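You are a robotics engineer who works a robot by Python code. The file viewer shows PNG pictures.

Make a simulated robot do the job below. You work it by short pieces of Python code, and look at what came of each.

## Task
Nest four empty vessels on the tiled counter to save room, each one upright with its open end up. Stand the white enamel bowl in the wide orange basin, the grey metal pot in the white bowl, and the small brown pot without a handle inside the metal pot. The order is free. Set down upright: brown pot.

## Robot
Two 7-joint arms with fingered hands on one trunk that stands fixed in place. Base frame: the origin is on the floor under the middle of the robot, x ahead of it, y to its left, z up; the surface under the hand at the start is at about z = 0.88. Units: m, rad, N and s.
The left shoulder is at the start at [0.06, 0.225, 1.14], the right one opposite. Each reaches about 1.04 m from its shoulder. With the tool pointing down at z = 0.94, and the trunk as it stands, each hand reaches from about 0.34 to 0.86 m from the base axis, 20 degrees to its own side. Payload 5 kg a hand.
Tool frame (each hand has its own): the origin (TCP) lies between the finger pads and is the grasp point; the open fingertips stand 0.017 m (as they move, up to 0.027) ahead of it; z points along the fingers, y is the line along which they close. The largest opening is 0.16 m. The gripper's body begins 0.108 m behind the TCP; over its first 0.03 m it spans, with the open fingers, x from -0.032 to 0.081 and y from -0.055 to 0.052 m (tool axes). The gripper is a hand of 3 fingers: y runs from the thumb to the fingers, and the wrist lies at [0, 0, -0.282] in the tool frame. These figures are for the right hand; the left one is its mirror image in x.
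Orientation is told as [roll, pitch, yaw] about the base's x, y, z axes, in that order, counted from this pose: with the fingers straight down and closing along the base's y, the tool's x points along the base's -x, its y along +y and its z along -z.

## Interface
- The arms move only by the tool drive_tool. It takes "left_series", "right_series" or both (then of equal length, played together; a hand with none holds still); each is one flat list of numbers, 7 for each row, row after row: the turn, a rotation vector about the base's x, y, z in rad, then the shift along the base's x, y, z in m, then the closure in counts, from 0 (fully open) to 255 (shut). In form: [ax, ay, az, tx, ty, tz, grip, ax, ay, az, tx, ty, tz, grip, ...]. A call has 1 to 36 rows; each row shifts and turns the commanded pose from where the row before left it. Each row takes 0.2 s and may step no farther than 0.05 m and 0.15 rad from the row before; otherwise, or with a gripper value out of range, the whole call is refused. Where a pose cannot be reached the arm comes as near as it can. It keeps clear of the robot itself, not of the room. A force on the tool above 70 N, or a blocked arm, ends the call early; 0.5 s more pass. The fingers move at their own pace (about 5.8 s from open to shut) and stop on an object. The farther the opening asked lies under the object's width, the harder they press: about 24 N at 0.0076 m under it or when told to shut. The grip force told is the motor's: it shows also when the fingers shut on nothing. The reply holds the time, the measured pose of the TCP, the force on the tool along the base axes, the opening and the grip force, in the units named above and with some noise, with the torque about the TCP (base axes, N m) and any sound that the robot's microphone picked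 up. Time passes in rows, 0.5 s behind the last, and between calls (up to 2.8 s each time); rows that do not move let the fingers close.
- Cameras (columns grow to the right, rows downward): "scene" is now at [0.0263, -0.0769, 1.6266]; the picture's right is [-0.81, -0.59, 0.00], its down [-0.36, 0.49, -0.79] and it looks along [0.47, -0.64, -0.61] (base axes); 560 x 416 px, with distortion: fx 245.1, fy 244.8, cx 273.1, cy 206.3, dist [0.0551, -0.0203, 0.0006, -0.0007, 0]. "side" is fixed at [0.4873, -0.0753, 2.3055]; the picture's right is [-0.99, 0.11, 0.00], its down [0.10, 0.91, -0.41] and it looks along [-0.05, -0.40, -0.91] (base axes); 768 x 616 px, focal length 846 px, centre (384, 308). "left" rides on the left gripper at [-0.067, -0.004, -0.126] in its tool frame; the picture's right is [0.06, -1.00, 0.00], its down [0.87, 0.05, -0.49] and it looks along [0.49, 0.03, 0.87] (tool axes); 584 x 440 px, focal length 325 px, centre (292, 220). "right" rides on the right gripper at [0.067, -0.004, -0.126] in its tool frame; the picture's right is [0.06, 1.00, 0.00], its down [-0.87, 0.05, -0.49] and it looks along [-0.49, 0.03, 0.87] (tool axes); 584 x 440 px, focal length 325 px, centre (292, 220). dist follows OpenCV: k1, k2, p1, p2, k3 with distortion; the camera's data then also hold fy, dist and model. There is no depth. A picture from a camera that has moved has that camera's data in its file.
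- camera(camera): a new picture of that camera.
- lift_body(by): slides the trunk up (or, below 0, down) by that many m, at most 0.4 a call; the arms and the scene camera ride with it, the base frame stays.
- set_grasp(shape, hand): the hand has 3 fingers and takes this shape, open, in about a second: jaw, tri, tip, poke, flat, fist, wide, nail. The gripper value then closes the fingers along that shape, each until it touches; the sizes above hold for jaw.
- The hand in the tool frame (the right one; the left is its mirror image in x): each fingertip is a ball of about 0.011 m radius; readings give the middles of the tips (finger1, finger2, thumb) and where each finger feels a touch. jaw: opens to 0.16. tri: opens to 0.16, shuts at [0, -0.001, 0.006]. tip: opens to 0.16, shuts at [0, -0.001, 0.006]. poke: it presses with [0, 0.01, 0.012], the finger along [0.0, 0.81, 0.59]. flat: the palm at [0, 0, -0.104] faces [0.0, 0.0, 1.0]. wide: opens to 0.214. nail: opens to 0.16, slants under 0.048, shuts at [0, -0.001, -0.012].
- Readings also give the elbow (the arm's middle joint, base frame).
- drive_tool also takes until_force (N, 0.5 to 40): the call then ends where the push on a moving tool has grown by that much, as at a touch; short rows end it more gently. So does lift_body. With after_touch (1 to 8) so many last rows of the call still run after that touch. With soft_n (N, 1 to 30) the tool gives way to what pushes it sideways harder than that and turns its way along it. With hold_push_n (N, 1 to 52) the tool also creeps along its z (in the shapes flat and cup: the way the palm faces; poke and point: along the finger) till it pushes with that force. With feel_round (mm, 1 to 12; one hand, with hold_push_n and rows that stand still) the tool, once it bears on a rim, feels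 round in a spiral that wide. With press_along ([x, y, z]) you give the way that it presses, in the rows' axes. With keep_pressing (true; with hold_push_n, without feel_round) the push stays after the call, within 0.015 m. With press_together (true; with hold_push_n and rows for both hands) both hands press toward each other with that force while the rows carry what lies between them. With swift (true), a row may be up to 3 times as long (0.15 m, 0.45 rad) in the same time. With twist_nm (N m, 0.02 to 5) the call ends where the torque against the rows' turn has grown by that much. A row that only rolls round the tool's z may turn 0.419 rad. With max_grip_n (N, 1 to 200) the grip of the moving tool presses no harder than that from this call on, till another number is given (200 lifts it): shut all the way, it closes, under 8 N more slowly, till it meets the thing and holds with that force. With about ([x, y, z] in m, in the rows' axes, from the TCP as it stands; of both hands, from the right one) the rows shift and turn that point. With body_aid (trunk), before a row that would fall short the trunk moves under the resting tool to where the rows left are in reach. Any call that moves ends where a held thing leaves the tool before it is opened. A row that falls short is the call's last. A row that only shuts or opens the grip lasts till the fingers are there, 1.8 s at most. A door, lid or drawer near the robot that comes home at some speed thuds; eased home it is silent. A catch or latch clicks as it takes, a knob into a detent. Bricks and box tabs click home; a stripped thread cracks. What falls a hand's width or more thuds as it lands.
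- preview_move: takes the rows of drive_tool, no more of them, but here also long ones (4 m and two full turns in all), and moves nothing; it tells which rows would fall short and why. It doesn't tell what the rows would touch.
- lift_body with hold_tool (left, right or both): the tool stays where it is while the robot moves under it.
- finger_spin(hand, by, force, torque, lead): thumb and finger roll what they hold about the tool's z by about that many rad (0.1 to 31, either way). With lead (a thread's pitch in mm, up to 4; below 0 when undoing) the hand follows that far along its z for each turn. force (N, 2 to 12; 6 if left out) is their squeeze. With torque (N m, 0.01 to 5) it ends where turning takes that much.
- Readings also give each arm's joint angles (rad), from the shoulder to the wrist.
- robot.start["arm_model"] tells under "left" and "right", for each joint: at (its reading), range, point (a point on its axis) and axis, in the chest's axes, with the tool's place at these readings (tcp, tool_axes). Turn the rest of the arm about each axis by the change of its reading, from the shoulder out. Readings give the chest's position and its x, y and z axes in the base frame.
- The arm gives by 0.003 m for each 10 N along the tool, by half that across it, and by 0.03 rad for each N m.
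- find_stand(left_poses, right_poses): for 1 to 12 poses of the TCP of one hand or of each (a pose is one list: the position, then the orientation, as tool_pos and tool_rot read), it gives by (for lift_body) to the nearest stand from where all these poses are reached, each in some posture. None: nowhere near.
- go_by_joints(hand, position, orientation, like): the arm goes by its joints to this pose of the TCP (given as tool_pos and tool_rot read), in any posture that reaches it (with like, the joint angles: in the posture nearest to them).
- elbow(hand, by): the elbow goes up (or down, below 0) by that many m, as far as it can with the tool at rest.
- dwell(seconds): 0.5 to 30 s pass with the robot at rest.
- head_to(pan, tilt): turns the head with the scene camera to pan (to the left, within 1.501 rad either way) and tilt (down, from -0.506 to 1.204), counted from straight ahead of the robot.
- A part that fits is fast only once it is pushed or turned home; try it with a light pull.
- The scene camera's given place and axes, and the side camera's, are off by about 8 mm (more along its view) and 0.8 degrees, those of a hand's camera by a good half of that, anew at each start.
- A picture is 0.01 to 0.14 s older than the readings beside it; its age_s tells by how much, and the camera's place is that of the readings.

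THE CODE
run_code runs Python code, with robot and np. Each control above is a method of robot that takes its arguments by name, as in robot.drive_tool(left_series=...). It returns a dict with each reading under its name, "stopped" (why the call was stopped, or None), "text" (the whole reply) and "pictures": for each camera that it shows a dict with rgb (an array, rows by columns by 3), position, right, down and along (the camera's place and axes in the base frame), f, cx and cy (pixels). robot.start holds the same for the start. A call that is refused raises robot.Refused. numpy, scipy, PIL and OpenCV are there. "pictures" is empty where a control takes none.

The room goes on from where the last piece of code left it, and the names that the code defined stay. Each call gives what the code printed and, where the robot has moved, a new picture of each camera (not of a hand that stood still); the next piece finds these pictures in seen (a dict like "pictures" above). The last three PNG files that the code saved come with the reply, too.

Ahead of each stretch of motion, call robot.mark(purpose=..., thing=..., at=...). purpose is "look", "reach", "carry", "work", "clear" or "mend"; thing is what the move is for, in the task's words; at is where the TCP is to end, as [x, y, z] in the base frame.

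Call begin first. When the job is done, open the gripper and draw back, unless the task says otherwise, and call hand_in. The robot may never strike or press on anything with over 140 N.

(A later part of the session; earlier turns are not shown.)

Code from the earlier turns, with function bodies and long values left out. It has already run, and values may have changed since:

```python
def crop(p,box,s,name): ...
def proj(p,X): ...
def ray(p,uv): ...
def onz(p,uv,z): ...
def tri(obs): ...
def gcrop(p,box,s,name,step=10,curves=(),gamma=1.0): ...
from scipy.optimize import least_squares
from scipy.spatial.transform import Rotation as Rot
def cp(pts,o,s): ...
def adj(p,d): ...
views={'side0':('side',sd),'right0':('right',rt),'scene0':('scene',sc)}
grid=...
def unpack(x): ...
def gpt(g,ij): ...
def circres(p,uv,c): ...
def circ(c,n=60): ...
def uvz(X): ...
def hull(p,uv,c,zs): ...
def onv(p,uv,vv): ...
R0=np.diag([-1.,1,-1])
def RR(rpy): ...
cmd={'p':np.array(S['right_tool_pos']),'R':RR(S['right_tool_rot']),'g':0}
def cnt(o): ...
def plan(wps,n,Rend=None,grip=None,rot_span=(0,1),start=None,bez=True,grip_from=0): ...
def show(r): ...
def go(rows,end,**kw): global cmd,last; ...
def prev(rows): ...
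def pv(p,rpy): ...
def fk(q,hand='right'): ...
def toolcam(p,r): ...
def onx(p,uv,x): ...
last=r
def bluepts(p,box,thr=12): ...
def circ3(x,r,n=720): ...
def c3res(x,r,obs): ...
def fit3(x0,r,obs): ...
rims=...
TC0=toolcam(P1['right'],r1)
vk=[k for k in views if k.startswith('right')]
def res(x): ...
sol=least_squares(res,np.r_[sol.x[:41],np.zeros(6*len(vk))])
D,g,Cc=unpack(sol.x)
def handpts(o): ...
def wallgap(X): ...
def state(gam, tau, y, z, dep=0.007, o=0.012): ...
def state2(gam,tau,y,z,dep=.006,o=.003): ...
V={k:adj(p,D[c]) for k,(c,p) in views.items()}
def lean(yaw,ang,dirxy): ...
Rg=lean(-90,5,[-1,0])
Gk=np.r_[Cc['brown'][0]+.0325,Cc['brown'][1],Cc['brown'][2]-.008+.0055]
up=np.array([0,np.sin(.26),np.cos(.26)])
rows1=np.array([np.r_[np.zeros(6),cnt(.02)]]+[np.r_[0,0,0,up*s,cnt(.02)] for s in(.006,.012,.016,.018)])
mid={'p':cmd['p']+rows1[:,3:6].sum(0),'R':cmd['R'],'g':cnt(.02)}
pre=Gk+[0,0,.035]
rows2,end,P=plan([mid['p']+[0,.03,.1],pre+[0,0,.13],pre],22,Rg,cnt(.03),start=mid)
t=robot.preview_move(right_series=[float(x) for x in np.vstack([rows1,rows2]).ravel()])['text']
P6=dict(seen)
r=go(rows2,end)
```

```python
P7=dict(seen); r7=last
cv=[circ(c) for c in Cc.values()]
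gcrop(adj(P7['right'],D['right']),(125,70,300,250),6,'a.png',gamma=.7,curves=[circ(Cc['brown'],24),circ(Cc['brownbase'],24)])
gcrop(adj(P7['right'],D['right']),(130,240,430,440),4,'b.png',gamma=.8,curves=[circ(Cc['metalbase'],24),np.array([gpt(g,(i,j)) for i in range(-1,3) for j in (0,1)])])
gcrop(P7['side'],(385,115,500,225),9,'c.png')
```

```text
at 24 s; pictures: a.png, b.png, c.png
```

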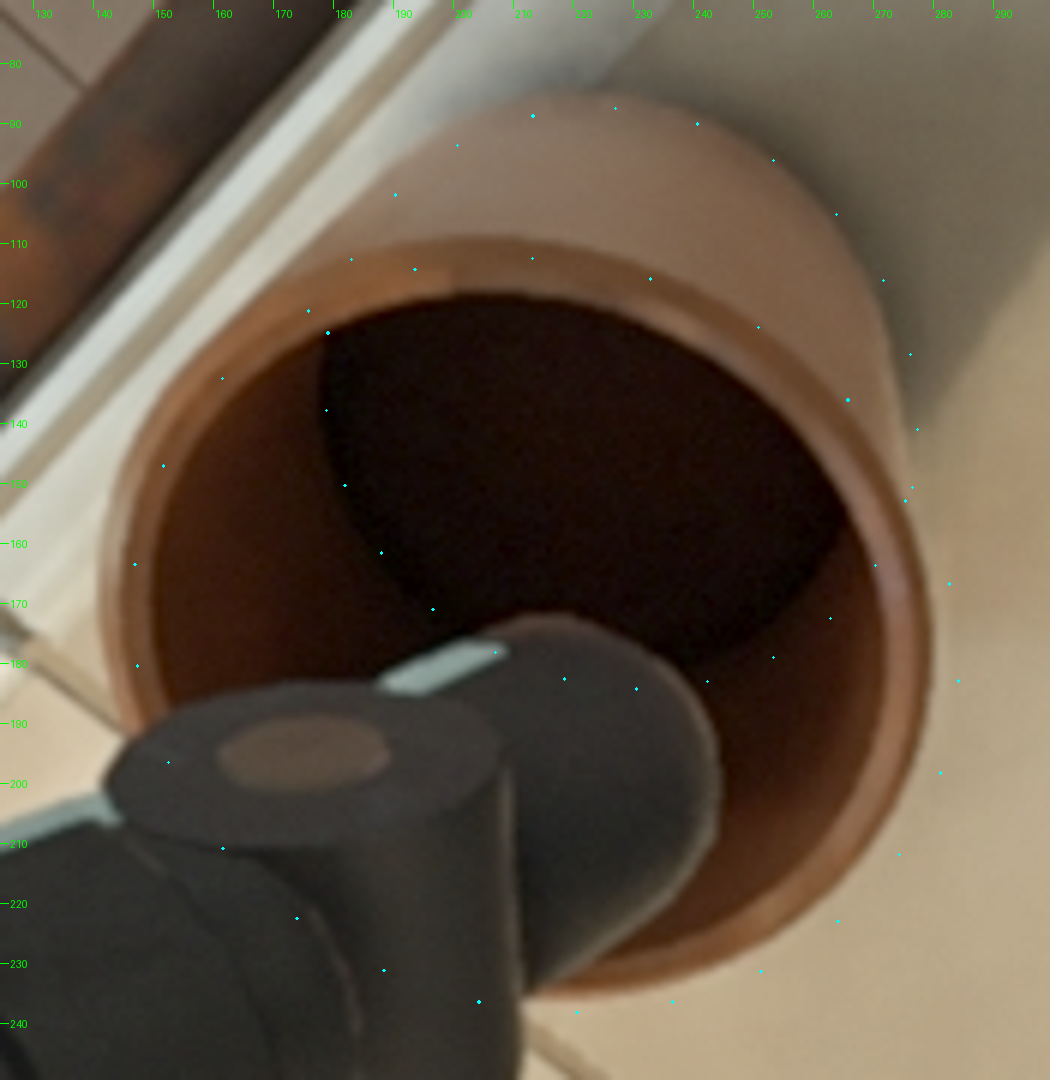

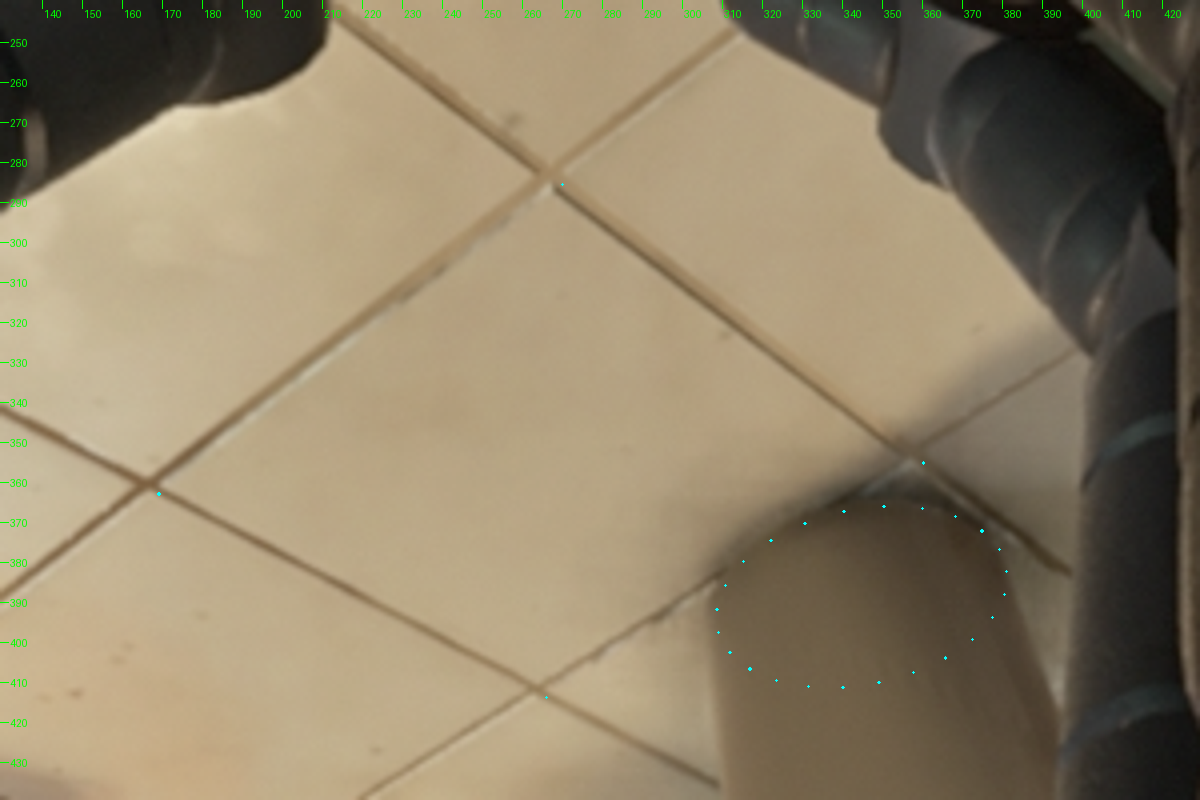

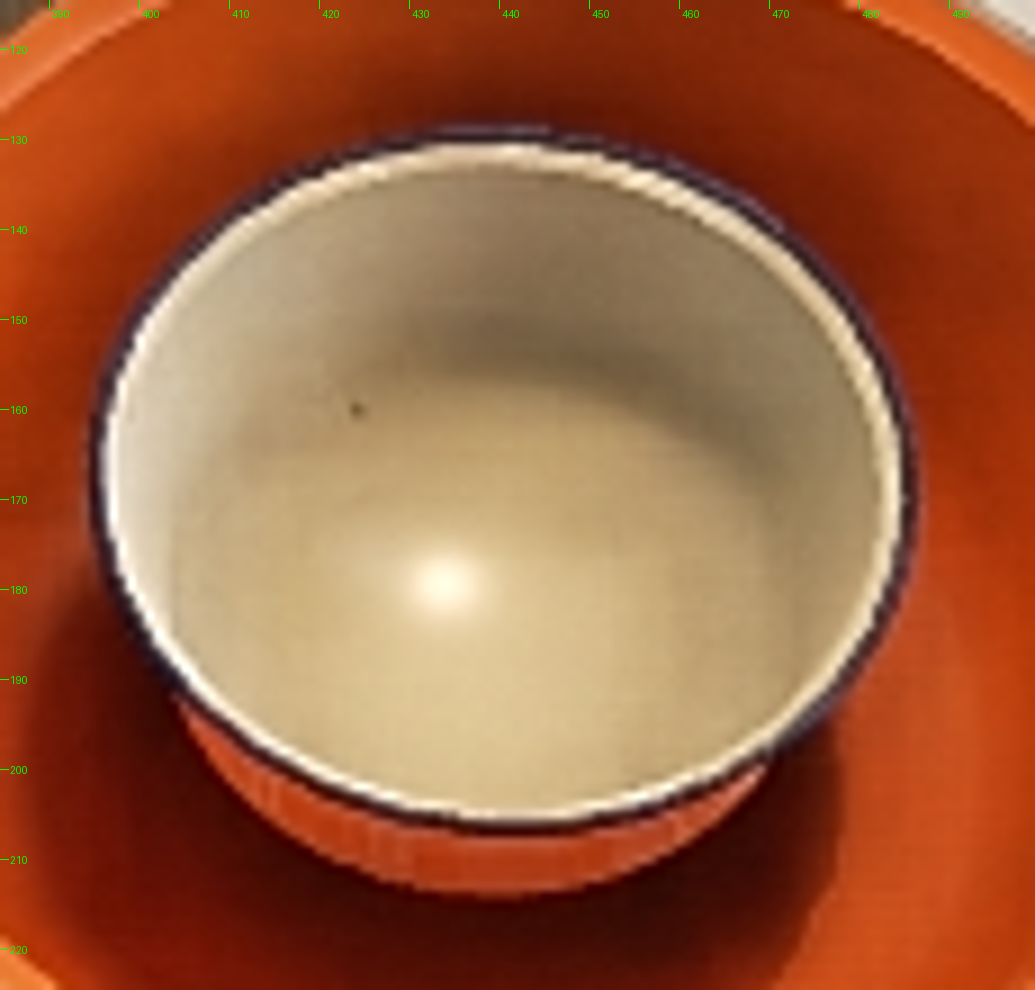

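```python
views['right7']=('right',P7['right'])
for ij,q in [((0,0),(549,178)),((0,1),(910,453)),((1,0),(149,485)),((1,1),(536,690))]: grid.append(('right7',ij,cp([q],(130,240),4)[0]))
rims+=[('brown','right7',cp([(480,234),(620,256),(750,325),(850,420),(912,525),(934,650),(905,790),(830,900),(710,975),(580,1000),(112,720),(98,590),(125,460),(190,355),(290,277),(380,245)],(125,70),6)),
('brownbase','right7',cp([(600,90),(500,105),(700,112),(790,175),(420,150)],(125,70),6)),
('metalbase','right7',cp([(870,497),(800,513),(745,550),(940,503)],(130,240),4))]
def refit():
    global sol,D,g,Cc,vk,V
    vk=[k for k in views if k.startswith('right')]
    sol=least_squares(res,np.r_[sol.x[:41],np.zeros(6*len(vk))]); D,g,Cc=unpack(sol.x)
    print(sol.cost,len(sol.fun)); print(D);print(g);print(Cc); print(sol.x[41:].reshape(-1,6))
    cov=np.linalg.inv(sol.jac.T@sol.jac); print(np.sqrt(np.diag(cov))[18:41])
    V={k:adj(p,D[c]) for k,(c,p) in views.items()}
refit()
print(proj(adj(TC0,D['right']),[0,0,.0055]))
hull(V['right7'],cp([(490,293),(700,345),(840,500),(885,650),(830,830),(660,945),(152,600),(220,410)],(125,70),6),Cc['brown'],[Cc['brown'][2]])
bs=cp([(490,134),(650,160),(780,235),(870,350),(909,490),(875,640),(770,755),(650,810),(520,826),(370,800),(240,730),(140,620),(97,470),(130,325),(220,215),(350,152)],(385,115),9)
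a=bluepts(P6['right'],(30,0,300,285),18)
x,c=fit3([.263,-.943,.956,0,0],Cc['bowl'][3],[(adj(P6['right'],D['right']),a,1),(V['side0'],bs,1)]); print(x,c); bowlpose=x
x,c=fit3([.263,-.943,.956,0,0],Cc['bowl'][3],[(adj(P6['right'],D['right']),a,1)]); print(x,c)
```

```text
69.04681492477268 518
{'side': array([ 0.005 ,  0.0012,  0.0017, -0.0012,  0.0073, -0.0022]), 'right': array([ 0.0057,  0.0007, -0.0031, -0.0006,  0.0036,  0.0024]), 'scene': array([ 0.0032,  0.004 ,  0.0015,  0.0023,  0.0057, -0.0087])}
[ 0.5414 -0.5156  0.8798 -2.351   0.1502]
{'bowl': array([ 0.3858, -0.5467,  0.9539,  0.085 ]), 'metal': array([ 0.6385, -0.6816,  0.9971,  0.0532]), 'brown': array([ 0.5073, -0.3756,  0.9606,  0.035 ]), 'basin': array([ 0.2653, -0.9225,  0.9748,  0.1585]), 'brownbase': array([ 0.5073, -0.3756,  0.8818,  0.0352]), 'metalbase': array([ 0.6385, -0.6816,  0.8828,  0.0456])}
[[ 0.0001  0.0002  0.0007 -0.0002 -0.0004 -0.0007]
 [ 0.0001 -0.     -0.0008  0.0005  0.0006  0.0006]
 [-0.0001 -0.0004  0.      0.001  -0.0007  0.0007]
 [ 0.0003  0.0002  0.     -0.0011  0.0008 -0.0004]]
[0.0007 0.0007 0.0021 0.0035 0.0005 0.001  0.0008 0.002  0.0003 0.0012 0.0009 0.0023 0.0003 0.0006 0.0008 0.0021 0.0002 0.0022 0.0031 0.0042 0.0008
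 0.0004 0.0009]
[[276.6627 203.1778]]
0.081 [0.0312 0.0314 0.0303 0.0304 0.0303 0.0299 0.031  0.0313]
[ 0.2637 -0.9409  0.9579 -0.007  -0.0101] 24.965569920064823
[ 0.2636 -0.9406  0.9581 -0.0042 -0.008 ] 12.757599130162543
at 24 s; pictures: none, as the robot has not moved
```

```python
Gk=np.r_[Cc['brown'][0]+.0322,Cc['brown'][1]-.0003,.958]
robot.mark(purpose='reach',thing='small brown pot',at=[float(x) for x in Gk])
rows,end,P=plan([Gk],5,None,cnt(.022))
rows=np.vstack([rows,np.r_[np.zeros(6),255],np.r_[np.zeros(6),255]]); end['g']=255
r=go(rows,end)
```

```text
stopped None
t 26.6
right_tool_pos [0.5394, -0.3769, 0.9556]
right_tool_rot [0.09, -0.001, -1.568]
right_ft_force [2.2, -0.3, -0.1]
right_mean force [1.36, -0.06, 0.51]
right_wrist_torque [0.02, 0.03, 0.01]
right_opening 0.0001
right_grasp_force 16.7
right_shape jaw
right_fingertips [[0.0151, 0.0092, 0.0066], [-0.0151, 0.008, 0.0063], [0.0001, -0.0104, 0.0044]]
right_touch [[0.0109, 0.0026, 0.0047], [-0.0116, 0.0013, 0.0055], [0.0013, -0.0011, 0.0046]]
right_joint angles [0.195, 0.473, -0.101, 1.983, -0.681, 0.648, -0.042]
right_elbow [0.2744, -0.3841, 1.5004]
right joints allow a turn about the tool's z of [4.887, -3.316]
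chest position [0.0004, -0.0006, 1.1942]
[]
cmd [ 0.5395 -0.3759  0.958 ] [ 0.0873  0.     -1.5708]
at 27 s; pictures: scene, right, side
```

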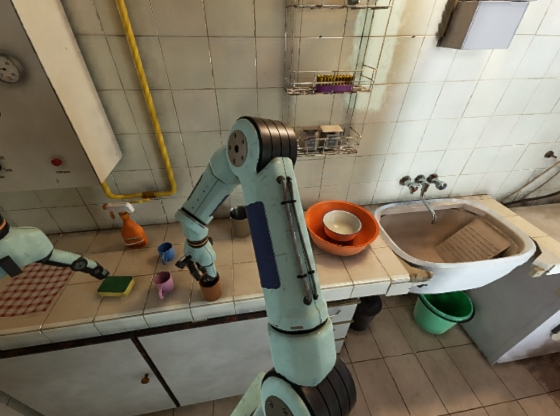

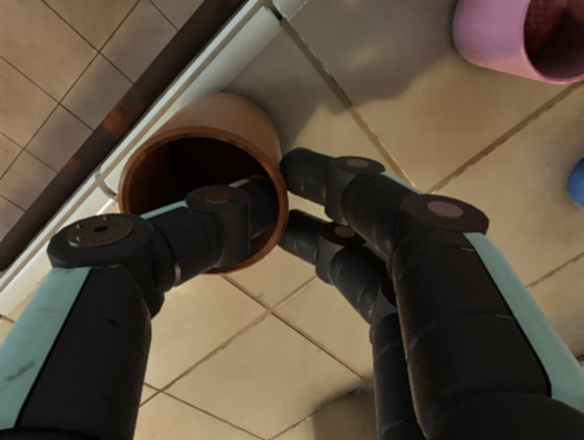

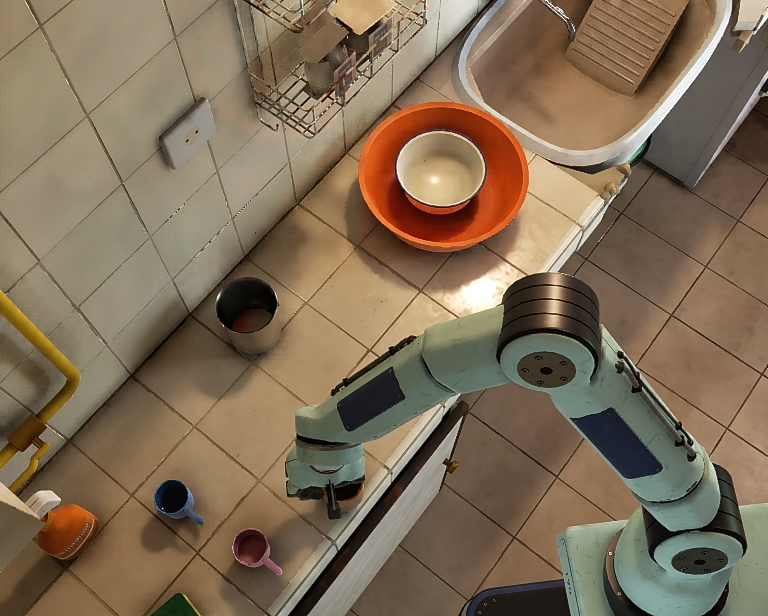

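```python
P8=dict(seen); r8=last
M=Cc['metal']
robot.mark(purpose='carry',thing='small brown pot',at=[float(M[0]+.02),float(M[1]),.987])
rows,end,P=plan([cmd['p']+[0,0,.02],cmd['p']+[.003,-.005,.035]],5)
r=go(rows,end)
```

```text
stopped None
t 28.1
right_tool_pos [0.5432, -0.381, 0.9918]
right_tool_rot [0.089, -0.003, -1.57]
right_ft_force [-0.4, -0.9, -4.4]
right_wrist_torque [0.02, -0.02, 0.02]
right_opening 0.0001
right_grasp_force 23.8
right_shape jaw
right_fingertips [[0.0146, 0.0079, 0.0053], [-0.0151, 0.008, 0.0063], [0.0001, -0.0104, 0.0044]]
right_touch [[0.012, 0.0022, 0.0069], [-0.0119, 0.001, 0.0068], [0.0002, -0.0011, 0.0043]]
right_joint angles [0.19, 0.415, -0.082, 1.953, -0.67, 0.747, -0.108]
right_elbow [0.2583, -0.3854, 1.5134]
right joints allow a turn about the tool's z of [4.887, -3.142]
chest position [0.0006, -0.0007, 1.1942]
[]
cmd [ 0.5425 -0.3809  0.993 ] [ 0.0873  0.     -1.5708]
at 28 s; pictures: scene, right, side
```

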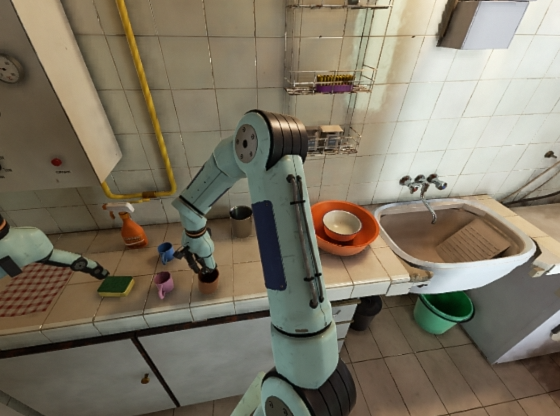

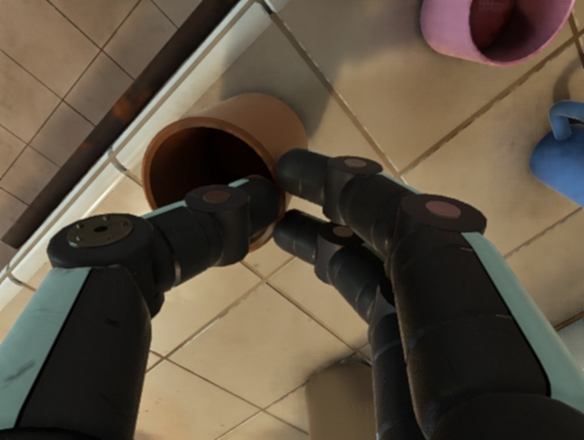

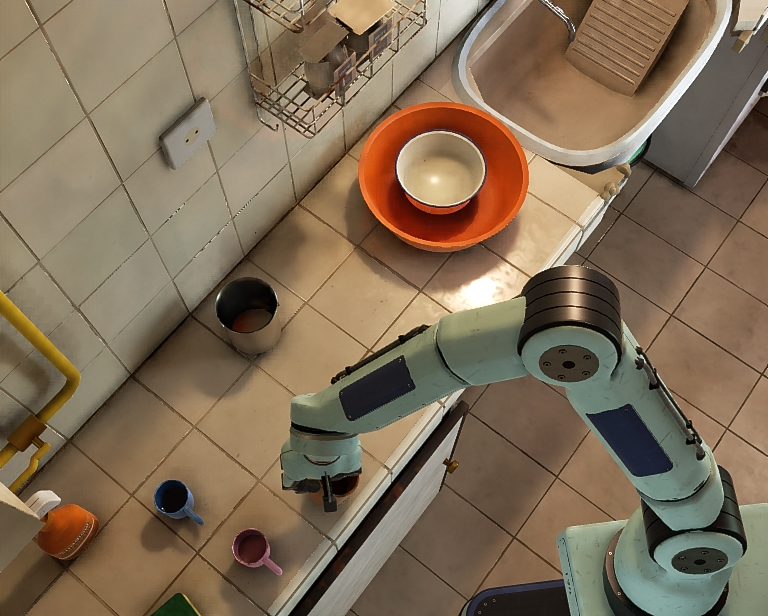

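```python
P9=dict(seen); r9=last
gcrop(adj(P8['right'],D['right']),(105,75,345,295),4.5,'a.png',gamma=.6,curves=[circ(Cc['brown'],24)])
gcrop(P9['right'],(105,75,345,295),4.5,'b.png',gamma=.6)
gcrop(P9['scene'],(170,235,240,310),12,'c.png',gamma=.7)
```

```text
at 28 s; pictures: a.png, b.png, c.png
```

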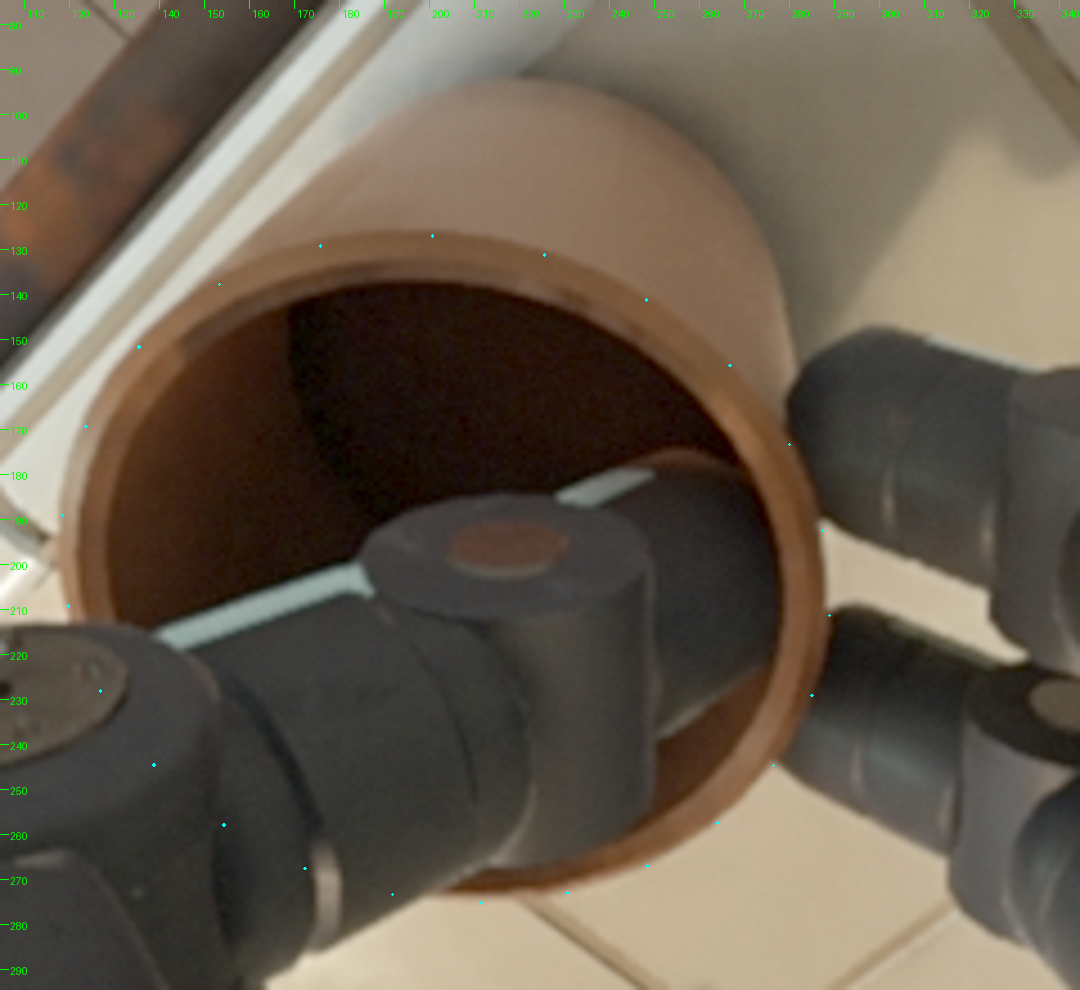

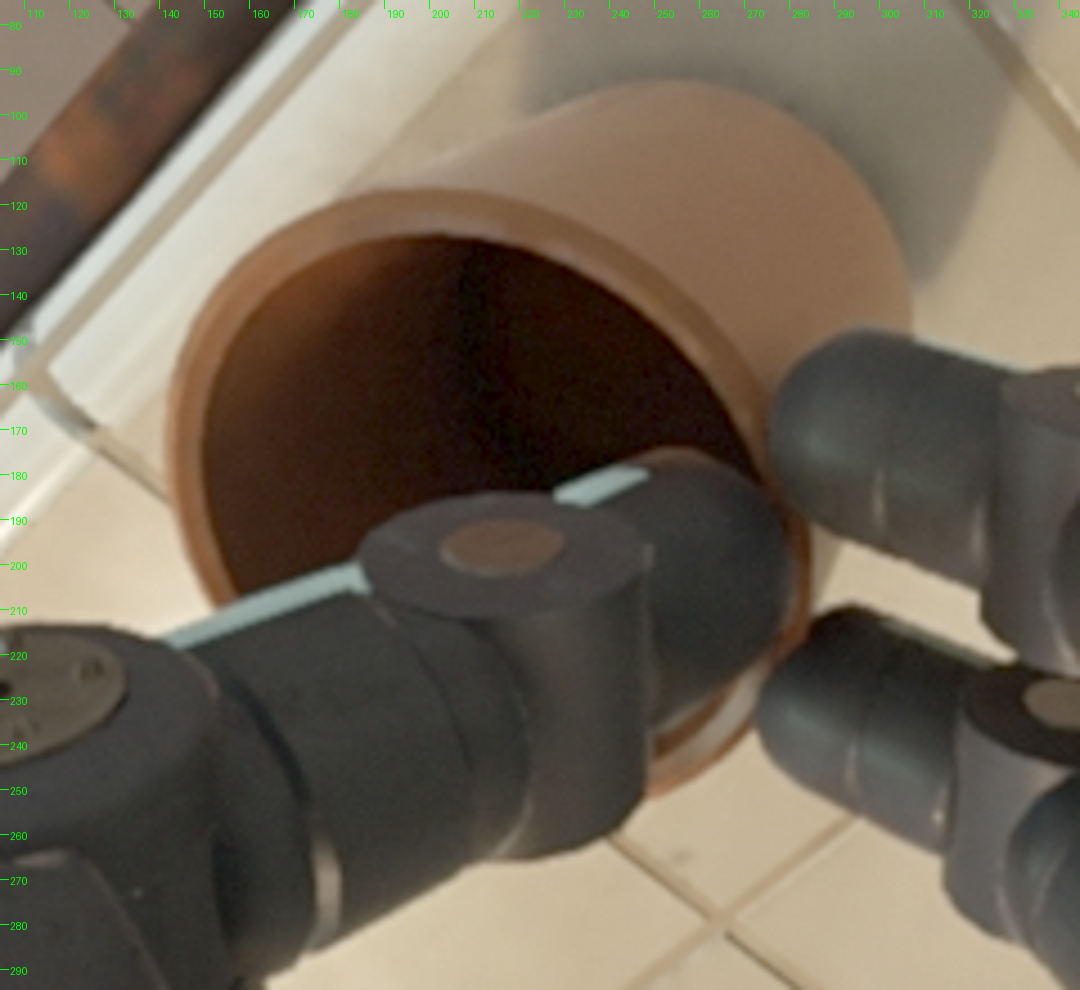

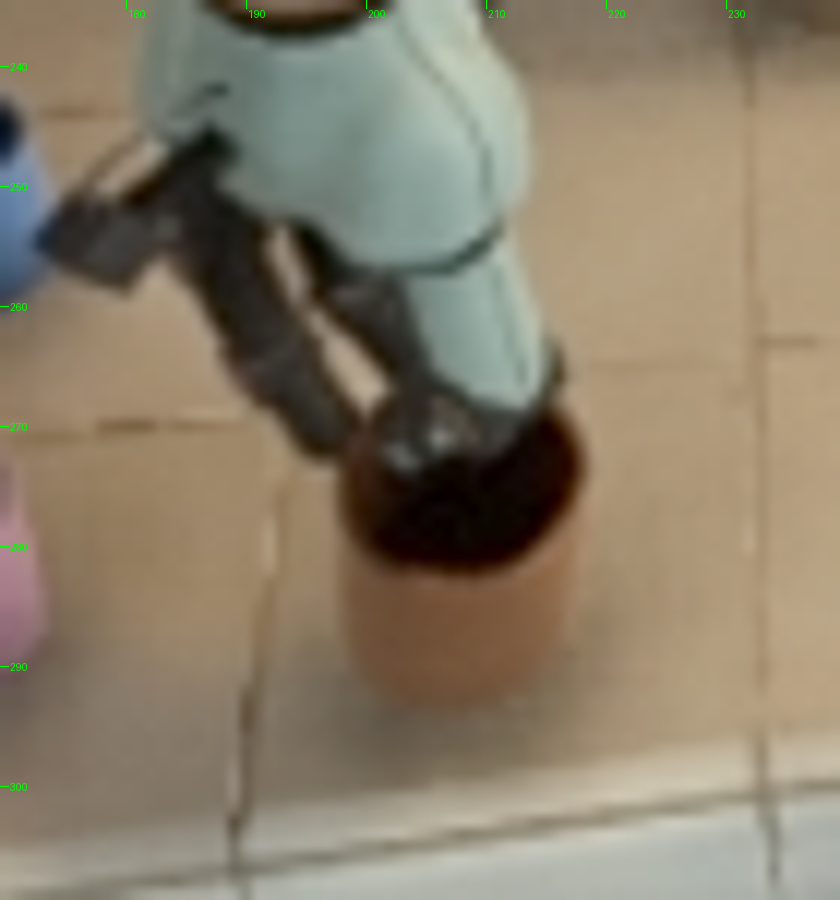

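```python
def potfit(x0,r,h,rb,obs_rim,obs_base):
    def f(x):
        n=Rot.from_rotvec([x[3],x[4],0]).apply([0,0,1]); xb=np.r_[x[:3]-n*h,x[3:]]
        return np.r_[c3res(x,r,obs_rim),c3res(xb,rb,obs_base)]
    s=least_squares(f,x0,x_scale=[.01,.01,.01,.1,.1]); return s.x,s.cost
p=adj(P9['right'],D['right'])
rim=cp([(430,188),(550,212),(660,280),(740,370),(812,560),(770,700),(660,797),(205,600),(166,450),(190,335),(250,250),(340,200)],(105,75),4.5)
base=cp([(670,79),(600,92),(760,100),(840,155),(895,240),(914,320)],(105,75),4.5)
x9,c=potfit([.51,-.38,.98,0,-.3],.035,.0788,.0352,[(p,rim,1)],[(p,base,.7)]); print(x9,np.degrees(x9[3:]),c)
n=Rot.from_rotvec([x9[3],x9[4],0]).apply([0,0,1]); cb=circ3(np.r_[x9[:3]-n*.0808,x9[3:]],.035); print('low',cb[cb[:,2].argmin()],g[2])
cr=circ3(x9,.033); print('top',cr[cr[:,2].argmax()])
p=adj(P8['right'],D['right'])
rim=cp([(400,229),(560,255),(690,330),(790,450),(828,590),(790,750),(660,860),(500,900),(60,560),(90,410),(170,310),(280,250)],(105,75),4.5)
base=cp([(525,78),(440,97),(620,100),(710,160),(770,250)],(105,75),4.5)
x8,c=potfit([.507,-.376,.96,0,0],.035,.0788,.0352,[(p,rim,1)],[(p,base,.7)]); print(x8,np.degrees(x8[3:]),c)
```

```text
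[ 0.512  -0.3794  0.9796 -0.0102 -0.2752] [ -0.5853 -15.7659] 3.033332217408117
low [ 0.5003 -0.379   0.8924] 0.8798466575492254
top [ 0.5437 -0.3805  0.9886]
[ 0.5072 -0.375   0.9611 -0.0042 -0.0171] [-0.2385 -0.9804] 3.1959460923611855
at 28 s; pictures: none, as the robot has not moved
```

```python
piv=np.array([.5003,.88]); t0=np.array([.5432,.9918])
pts=[t0,t0+[0,-.004],t0+[0,-.009],t0+[0,-.0128]]
for s in np.linspace(0,1,7)[1:]:
    a=np.radians(23.5+s*15.6); R_=.1077-.0022*s; pts.append(piv+R_*np.array([np.sin(a),np.cos(a)]))
d=np.diff(pts,axis=0); rows=np.array([[0,0,0,a,0,b,255] for a,b in d])
end=dict(cmd); end['p']=cmd['p']+rows[:,3:6].sum(0)
robot.mark(purpose='mend',thing='small brown pot',at=[float(x) for x in end['p']])
r=go(rows,end,until_force=15)
```

```text
stopped None
t 30.2
right_tool_pos [0.5664, -0.3809, 0.9638]
right_tool_rot [0.086, -0.002, -1.57]
right_ft_force [0.0, -1.1, -1.1]
right_wrist_torque [0.02, 0.01, -0.01]
right_opening 0.0001
right_grasp_force 23.6
right_shape jaw
right_fingertips [[0.0146, 0.0079, 0.0053], [-0.0151, 0.008, 0.0063], [0.0004, -0.008, 0.0036]]
right_touch [[0.0112, 0.0018, 0.0055], [-0.0122, 0.0001, 0.0049], [0.0001, -0.0016, 0.0042]]
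right_joint angles [0.195, 0.51, -0.086, 1.883, -0.665, 0.723, -0.098]
right_elbow [0.287, -0.3866, 1.4894]
right joints allow a turn about the tool's z of [4.712, -3.142]
chest position [0.0006, -0.0007, 1.1942]
[]
cmd [ 0.5662 -0.3809  0.9631] [ 0.0873  0.     -1.5708]
at 30 s; pictures: scene, right, side
```

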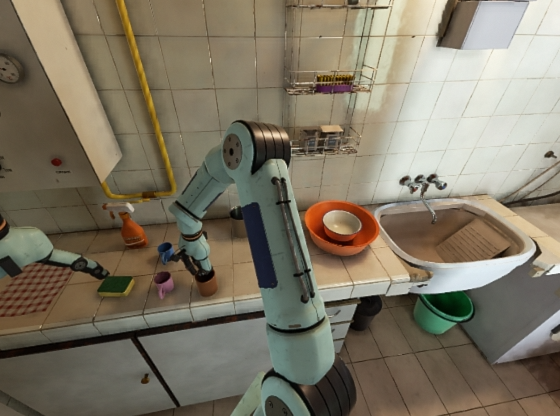

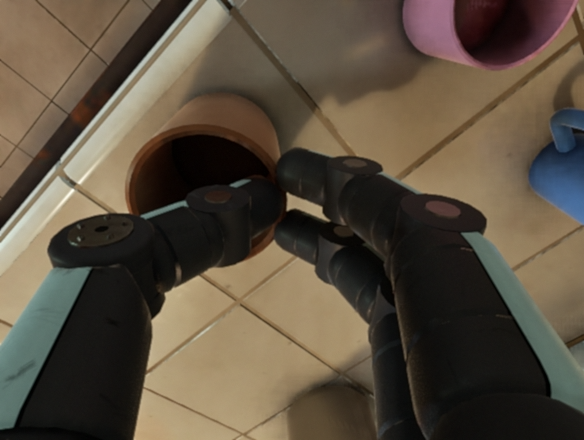

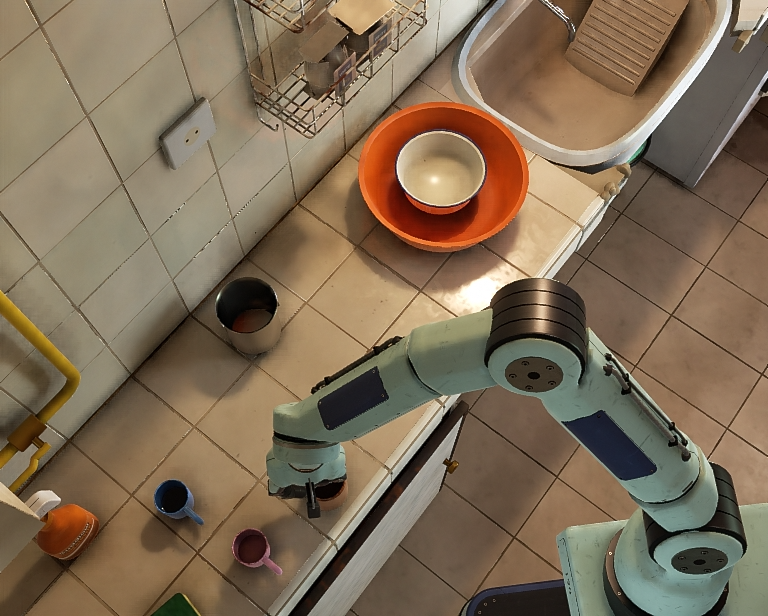

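```python
P10=dict(seen); r10=last
gcrop(P10['right'],(105,75,345,295),4.5,'b.png',gamma=.6)
```

```text
at 30 s; pictures: b.png
```

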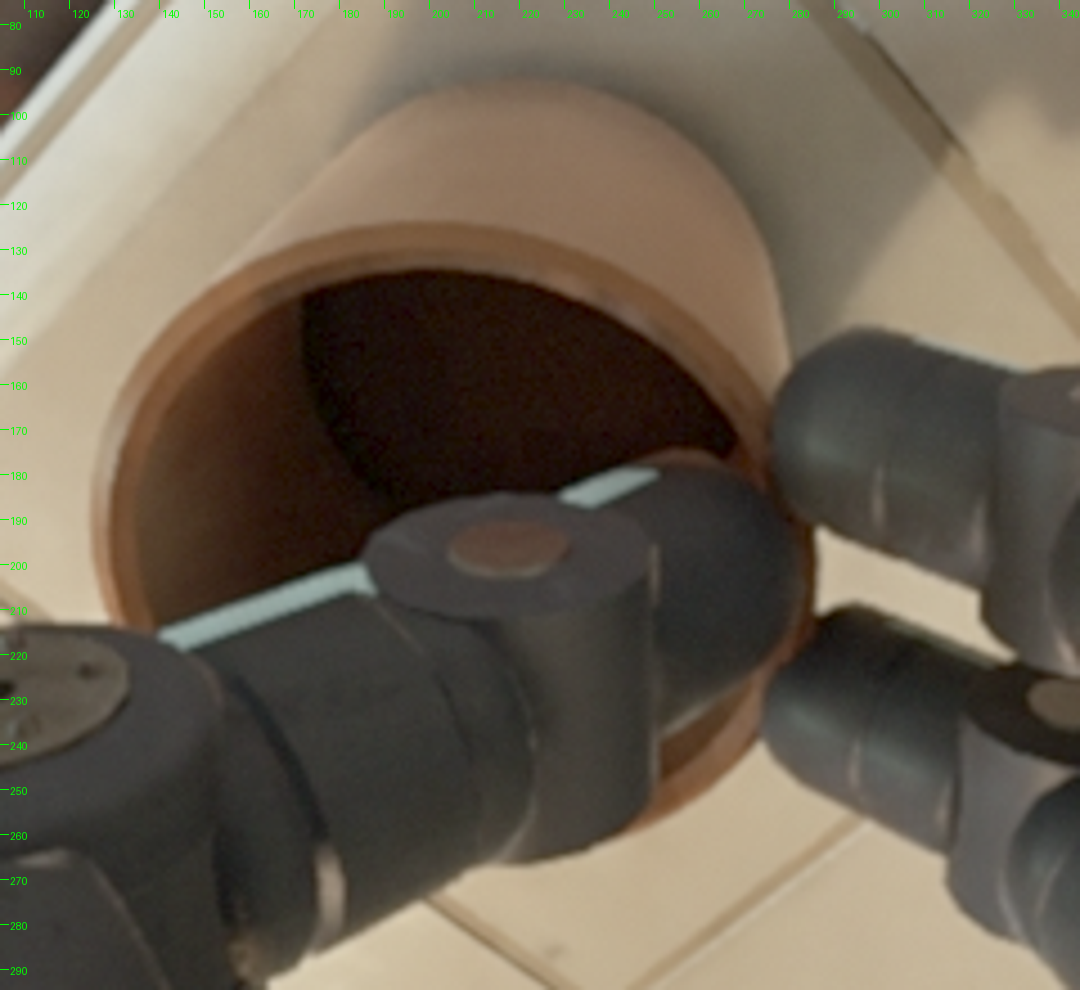

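```python
p=adj(P10['right'],D['right'])
rim=cp([(420,222),(560,245),(680,312),(760,400),(818,570),(740,760),(640,828),(100,600),(91,500),(125,380),(200,290),(300,240)],(105,75),4.5)
base=cp([(525,78),(440,95),(620,102),(705,160),(768,255)],(105,75),4.5)
x10,c=potfit([.535,-.38,.96,0,0],.035,.0788,.0352,[(p,rim,1)],[(p,base,.7)]); print(x10,np.degrees(x10[3:]),c)
assert abs(x10[4])<.06
Gk=np.r_[x10[0]-.029,x10[1],.954]
robot.mark(purpose='mend',thing='small brown pot',at=[float(x) for x in Gk])
p0=cmd['p']; pre=np.r_[Gk[:2],.987]
rows,end,P=plan([p0+[0,0,.035],np.r_[p0[:2],1.0],np.r_[pre[:2],1.0],pre],9,None,cnt(.019))
print(P)
rows=np.vstack([np.r_[np.zeros(6),cnt(.019)],rows])
r=go(rows,end)
```

```text
[ 0.5349 -0.3808  0.959  -0.0024 -0.0105] [-0.1351 -0.5999] 1.7259822621735472
[[ 0.5662 -0.3809  0.9631]
 [ 0.5661 -0.3809  0.9678]
 [ 0.5659 -0.3809  0.9763]
 [ 0.5632 -0.3809  0.9872]
 [ 0.5533 -0.3809  0.995 ]
 [ 0.54   -0.3809  0.997 ]
 [ 0.5271 -0.3808  0.9965]
 [ 0.5161 -0.3808  0.9944]
 [ 0.5083 -0.3808  0.9909]
 [ 0.5059 -0.3808  0.987 ]]
stopped None
t 33.6
right_tool_pos [0.5043, -0.3807, 0.9859]
right_tool_rot [0.089, -0.003, -1.57]
right_ft_force [-0.2, 0.3, 0.3]
right_wrist_torque [-0.03, -0.01, 0.0]
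right_opening 0.0195
right_grasp_force 0.1
right_shape jaw
right_fingertips [[0.015, 0.0206, 0.0066], [-0.0152, 0.0197, 0.006], [0.0008, -0.0226, 0.0058]]
right_joint angles [0.188, 0.36, -0.11, 2.073, -0.682, 0.672, -0.066]
right_elbow [0.2293, -0.382, 1.5226]
right joints allow a turn about the tool's z of [5.76, -3.142]
chest position [0.0003, -0.0006, 1.1943]
[]
cmd [ 0.5059 -0.3808  0.987 ] [ 0.0873  0.     -1.5708]
at 34 s; pictures: scene, right, side
```

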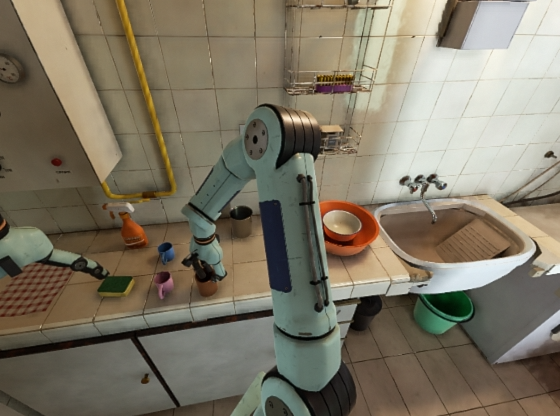

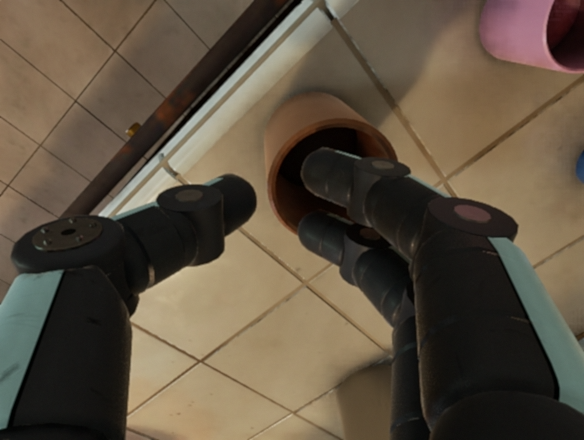

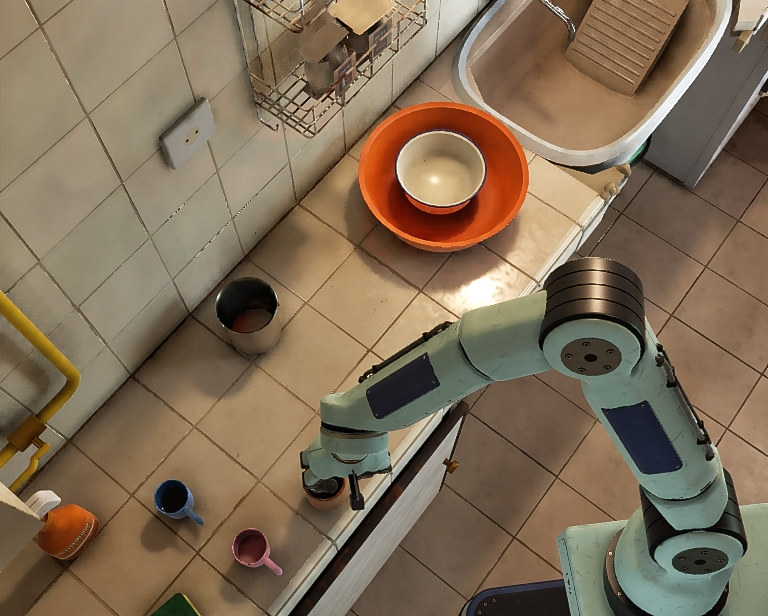

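```python
P11=dict(seen); r11=last
gcrop(adj(P11['right'],D['right']),(200,75,440,295),4.5,'b.png',gamma=.6,curves=[circ(np.r_[x10[:2],Cc['brown'][2:]],24),circ(np.r_[x10[:2],Cc['brownbase'][2:]],24)])
```

```text
at 34 s; pictures: b.png
```

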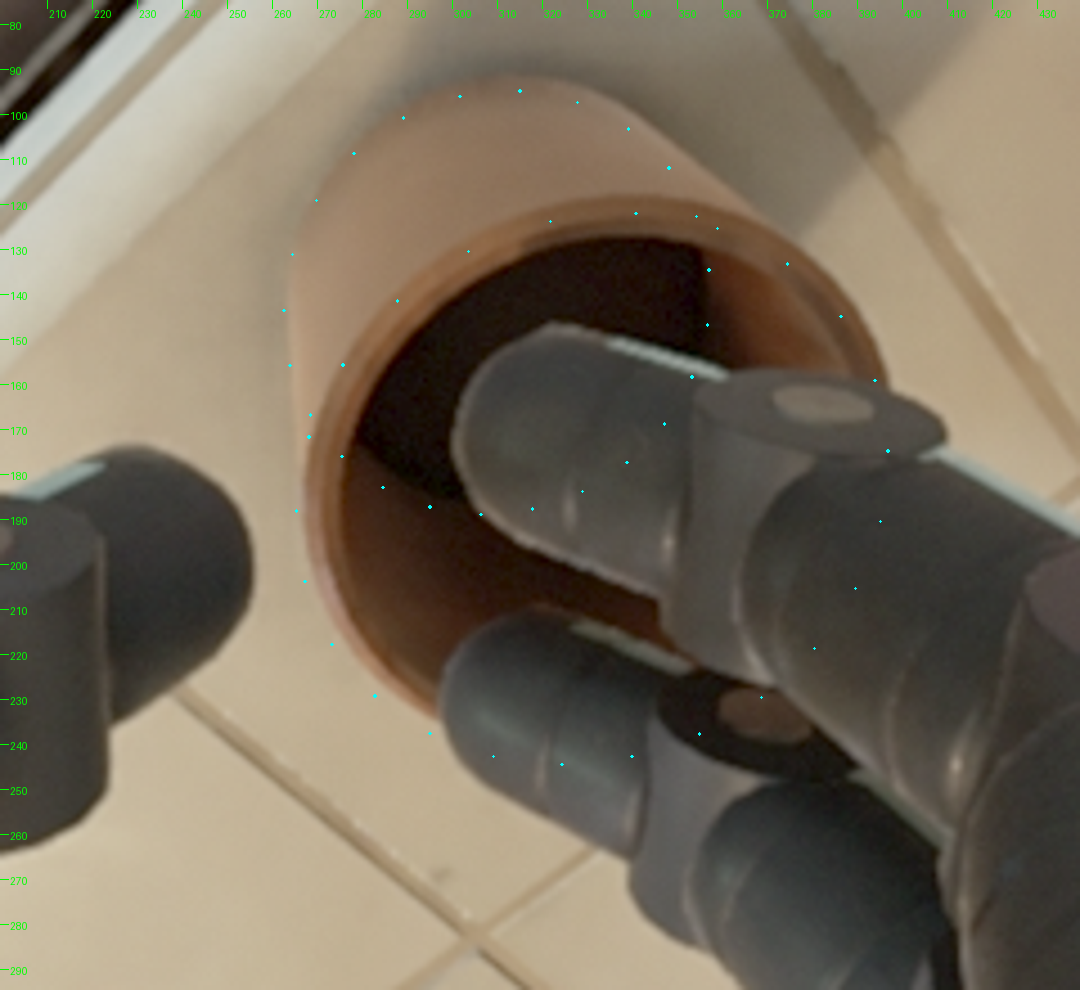

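```python
p=adj(P11['right'],D['right'])
rim=cp([(640,194),(750,213),(835,278),(885,380),(520,216),(410,280),(335,380),(303,490),(320,590),(375,675),(435,722)],(200,75),4.5)
base=cp([(515,74),(430,95),(355,155),(590,92),(305,230)],(200,75),4.5)
x11,c=potfit([.535,-.38,.96,0,0],.035,.0788,.0352,[(p,rim,1)],[(p,base,.7)]); print(x11,np.degrees(x11[3:]),c)
dl=np.r_[x11[0]-.0295,x11[1],.954]-np.array(r11['right_tool_pos']); dl[2]=.954-cmd['p'][2]; print(dl)
assert np.abs(dl[:2]).max()<.005
rows,end,P=plan([cmd['p']+dl*[1,1,.1],cmd['p']+dl*[1,1,.4],cmd['p']+dl],7)
r=go(rows,end,until_force=6)
if not r['stopped']:
    end=dict(cmd); end['g']=255
    r=go(np.array([np.r_[np.zeros(6),255]]*4),end)
```

```text
[ 0.5357 -0.3788  0.9608 -0.0016 -0.0077] [-0.0935 -0.4391] 5.073880406075316
[ 0.0019  0.0019 -0.033 ]
stopped None
t 35.6
right_tool_pos [0.506, -0.3787, 0.9534]
right_tool_rot [0.089, -0.003, -1.57]
right_ft_force [0.9, -0.3, -0.2]
right_wrist_torque [0.01, -0.03, -0.02]
right_opening 0.0195
right_grasp_force 0.1
right_shape jaw
right_fingertips [[0.015, 0.0206, 0.0066], [-0.0152, 0.0197, 0.006], [0.0008, -0.0226, 0.0058]]
right_joint angles [0.192, 0.428, -0.131, 2.08, -0.689, 0.583, -0.012]
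right_elbow [0.2555, -0.3854, 1.5062]
right joints allow a turn about the tool's z of [5.585, -3.316]
chest position [0.0003, -0.0005, 1.1943]
[]
cmd [ 0.5079 -0.3789  0.954 ] [ 0.0873  0.     -1.5708]
stopped None
t 37.7
right_tool_pos [0.5059, -0.3791, 0.9529]
right_tool_rot [0.089, -0.001, -1.57]
right_ft_force [-0.5, -0.4, 0.4]
right_mean force [-0.15, -0.06, 0.09]
right_wrist_torque [0.03, 0.0, 0.01]
right_opening 0.0081
right_grasp_force 16.7
right_shape jaw
right_fingertips [[0.0145, 0.0137, 0.0063], [-0.015, 0.0101, 0.0057], [-0.0003, -0.0146, 0.0036]]
right_touch [[0.0207, 0.0089, 0.0046], [-0.0194, 0.0029, 0.0044], [0.0013, -0.0063, 0.005]]
right_joint angles [0.194, 0.428, -0.131, 2.08, -0.689, 0.581, -0.014]
right_elbow [0.2555, -0.3854, 1.5062]
right joints allow a turn about the tool's z of [5.585, -3.316]
chest position [0.0003, -0.0006, 1.1942]
[]
cmd [ 0.5079 -0.3789  0.954 ] [ 0.0873  0.     -1.5708]
at 38 s; pictures: scene, right, side
```

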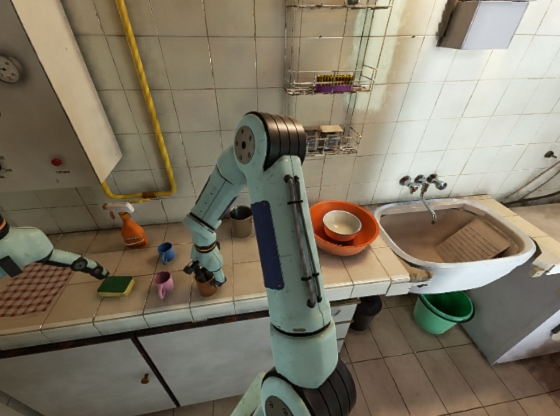

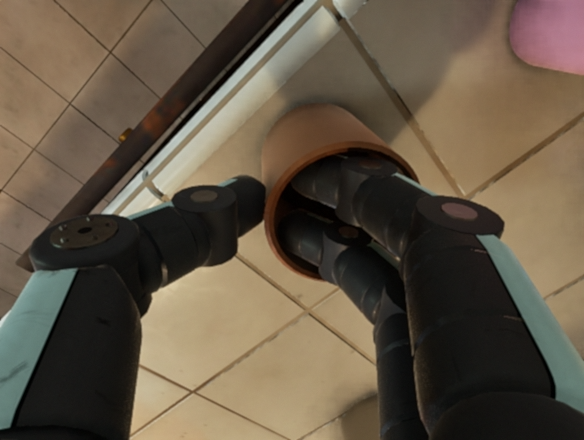

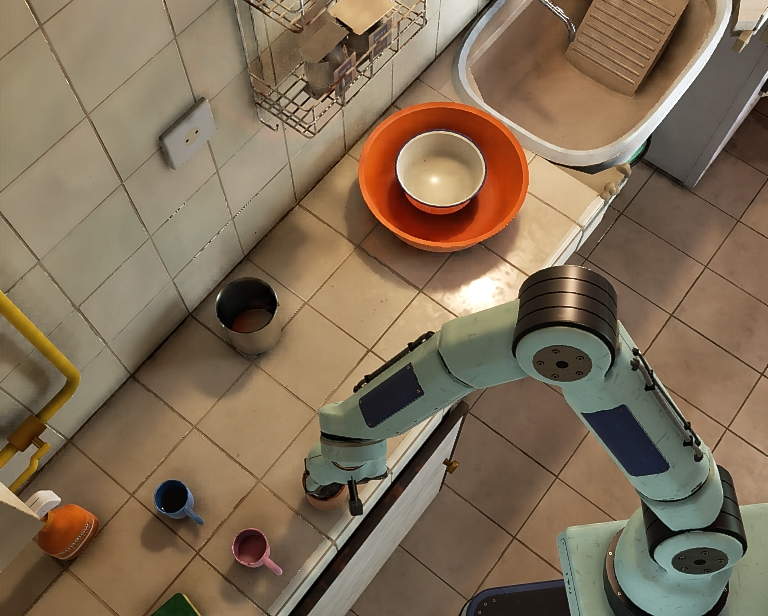

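```python
P12=dict(seen); r12=last
robot.mark(purpose='carry',thing='small brown pot',at=[float(M[0]),float(M[1]-.02),.99])
rows,end,P=plan([cmd['p']+[0,0,.02]],5)
r=go(rows,end)
```

```text
stopped None
t 39.1
right_tool_pos [0.5063, -0.3786, 0.9743]
right_tool_rot [0.085, 0.0, -1.568]
right_ft_force [-0.3, -0.2, -5.0]
right_wrist_torque [0.0, 0.11, 0.03]
right_opening 0.0072
right_grasp_force 23.9
right_shape jaw
right_fingertips [[0.0145, 0.0137, 0.0063], [-0.014, 0.0108, 0.0059], [0.0003, -0.0144, 0.004]]
right_touch [[0.0204, 0.0093, 0.0048], [-0.0188, 0.004, 0.0047], [0.0019, -0.0062, 0.0058]]
right_joint angles [0.188, 0.387, -0.119, 2.072, -0.682, 0.644, -0.051]
right_elbow [0.2411, -0.3857, 1.5159]
right joints allow a turn about the tool's z of [5.585, -3.142]
chest position [0.0006, -0.0007, 1.1942]
[]
cmd [ 0.5079 -0.3789  0.974 ] [ 0.0873  0.     -1.5708]
at 39 s; pictures: scene, right, side
```

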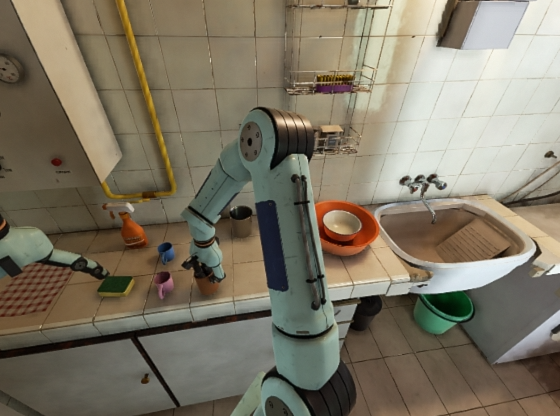

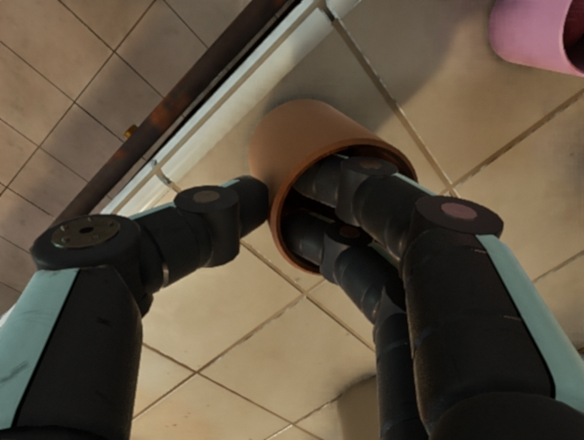

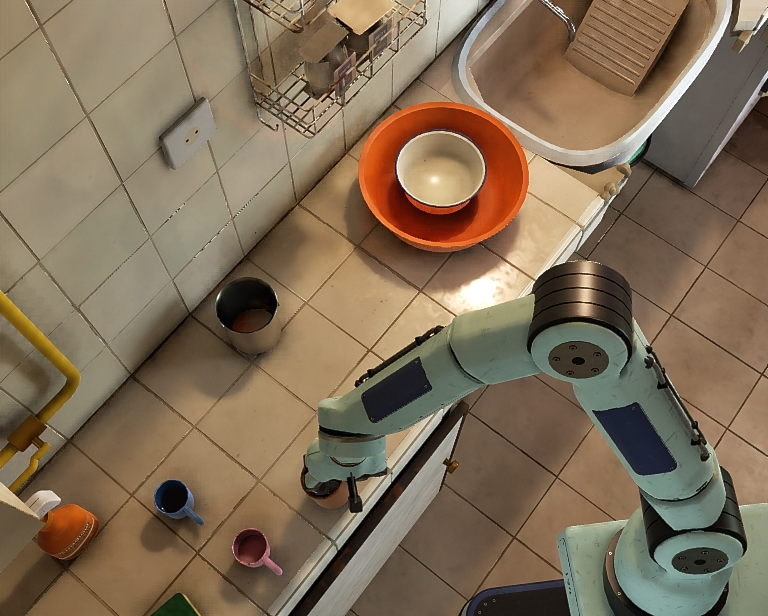

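```python
P13=dict(seen); r13=last
gcrop(P12['right'],(200,75,440,295),4.5,'a.png',gamma=.6)
gcrop(P13['right'],(200,75,440,295),4.5,'b.png',gamma=.6)
```

```text
at 39 s; pictures: a.png, b.png
```

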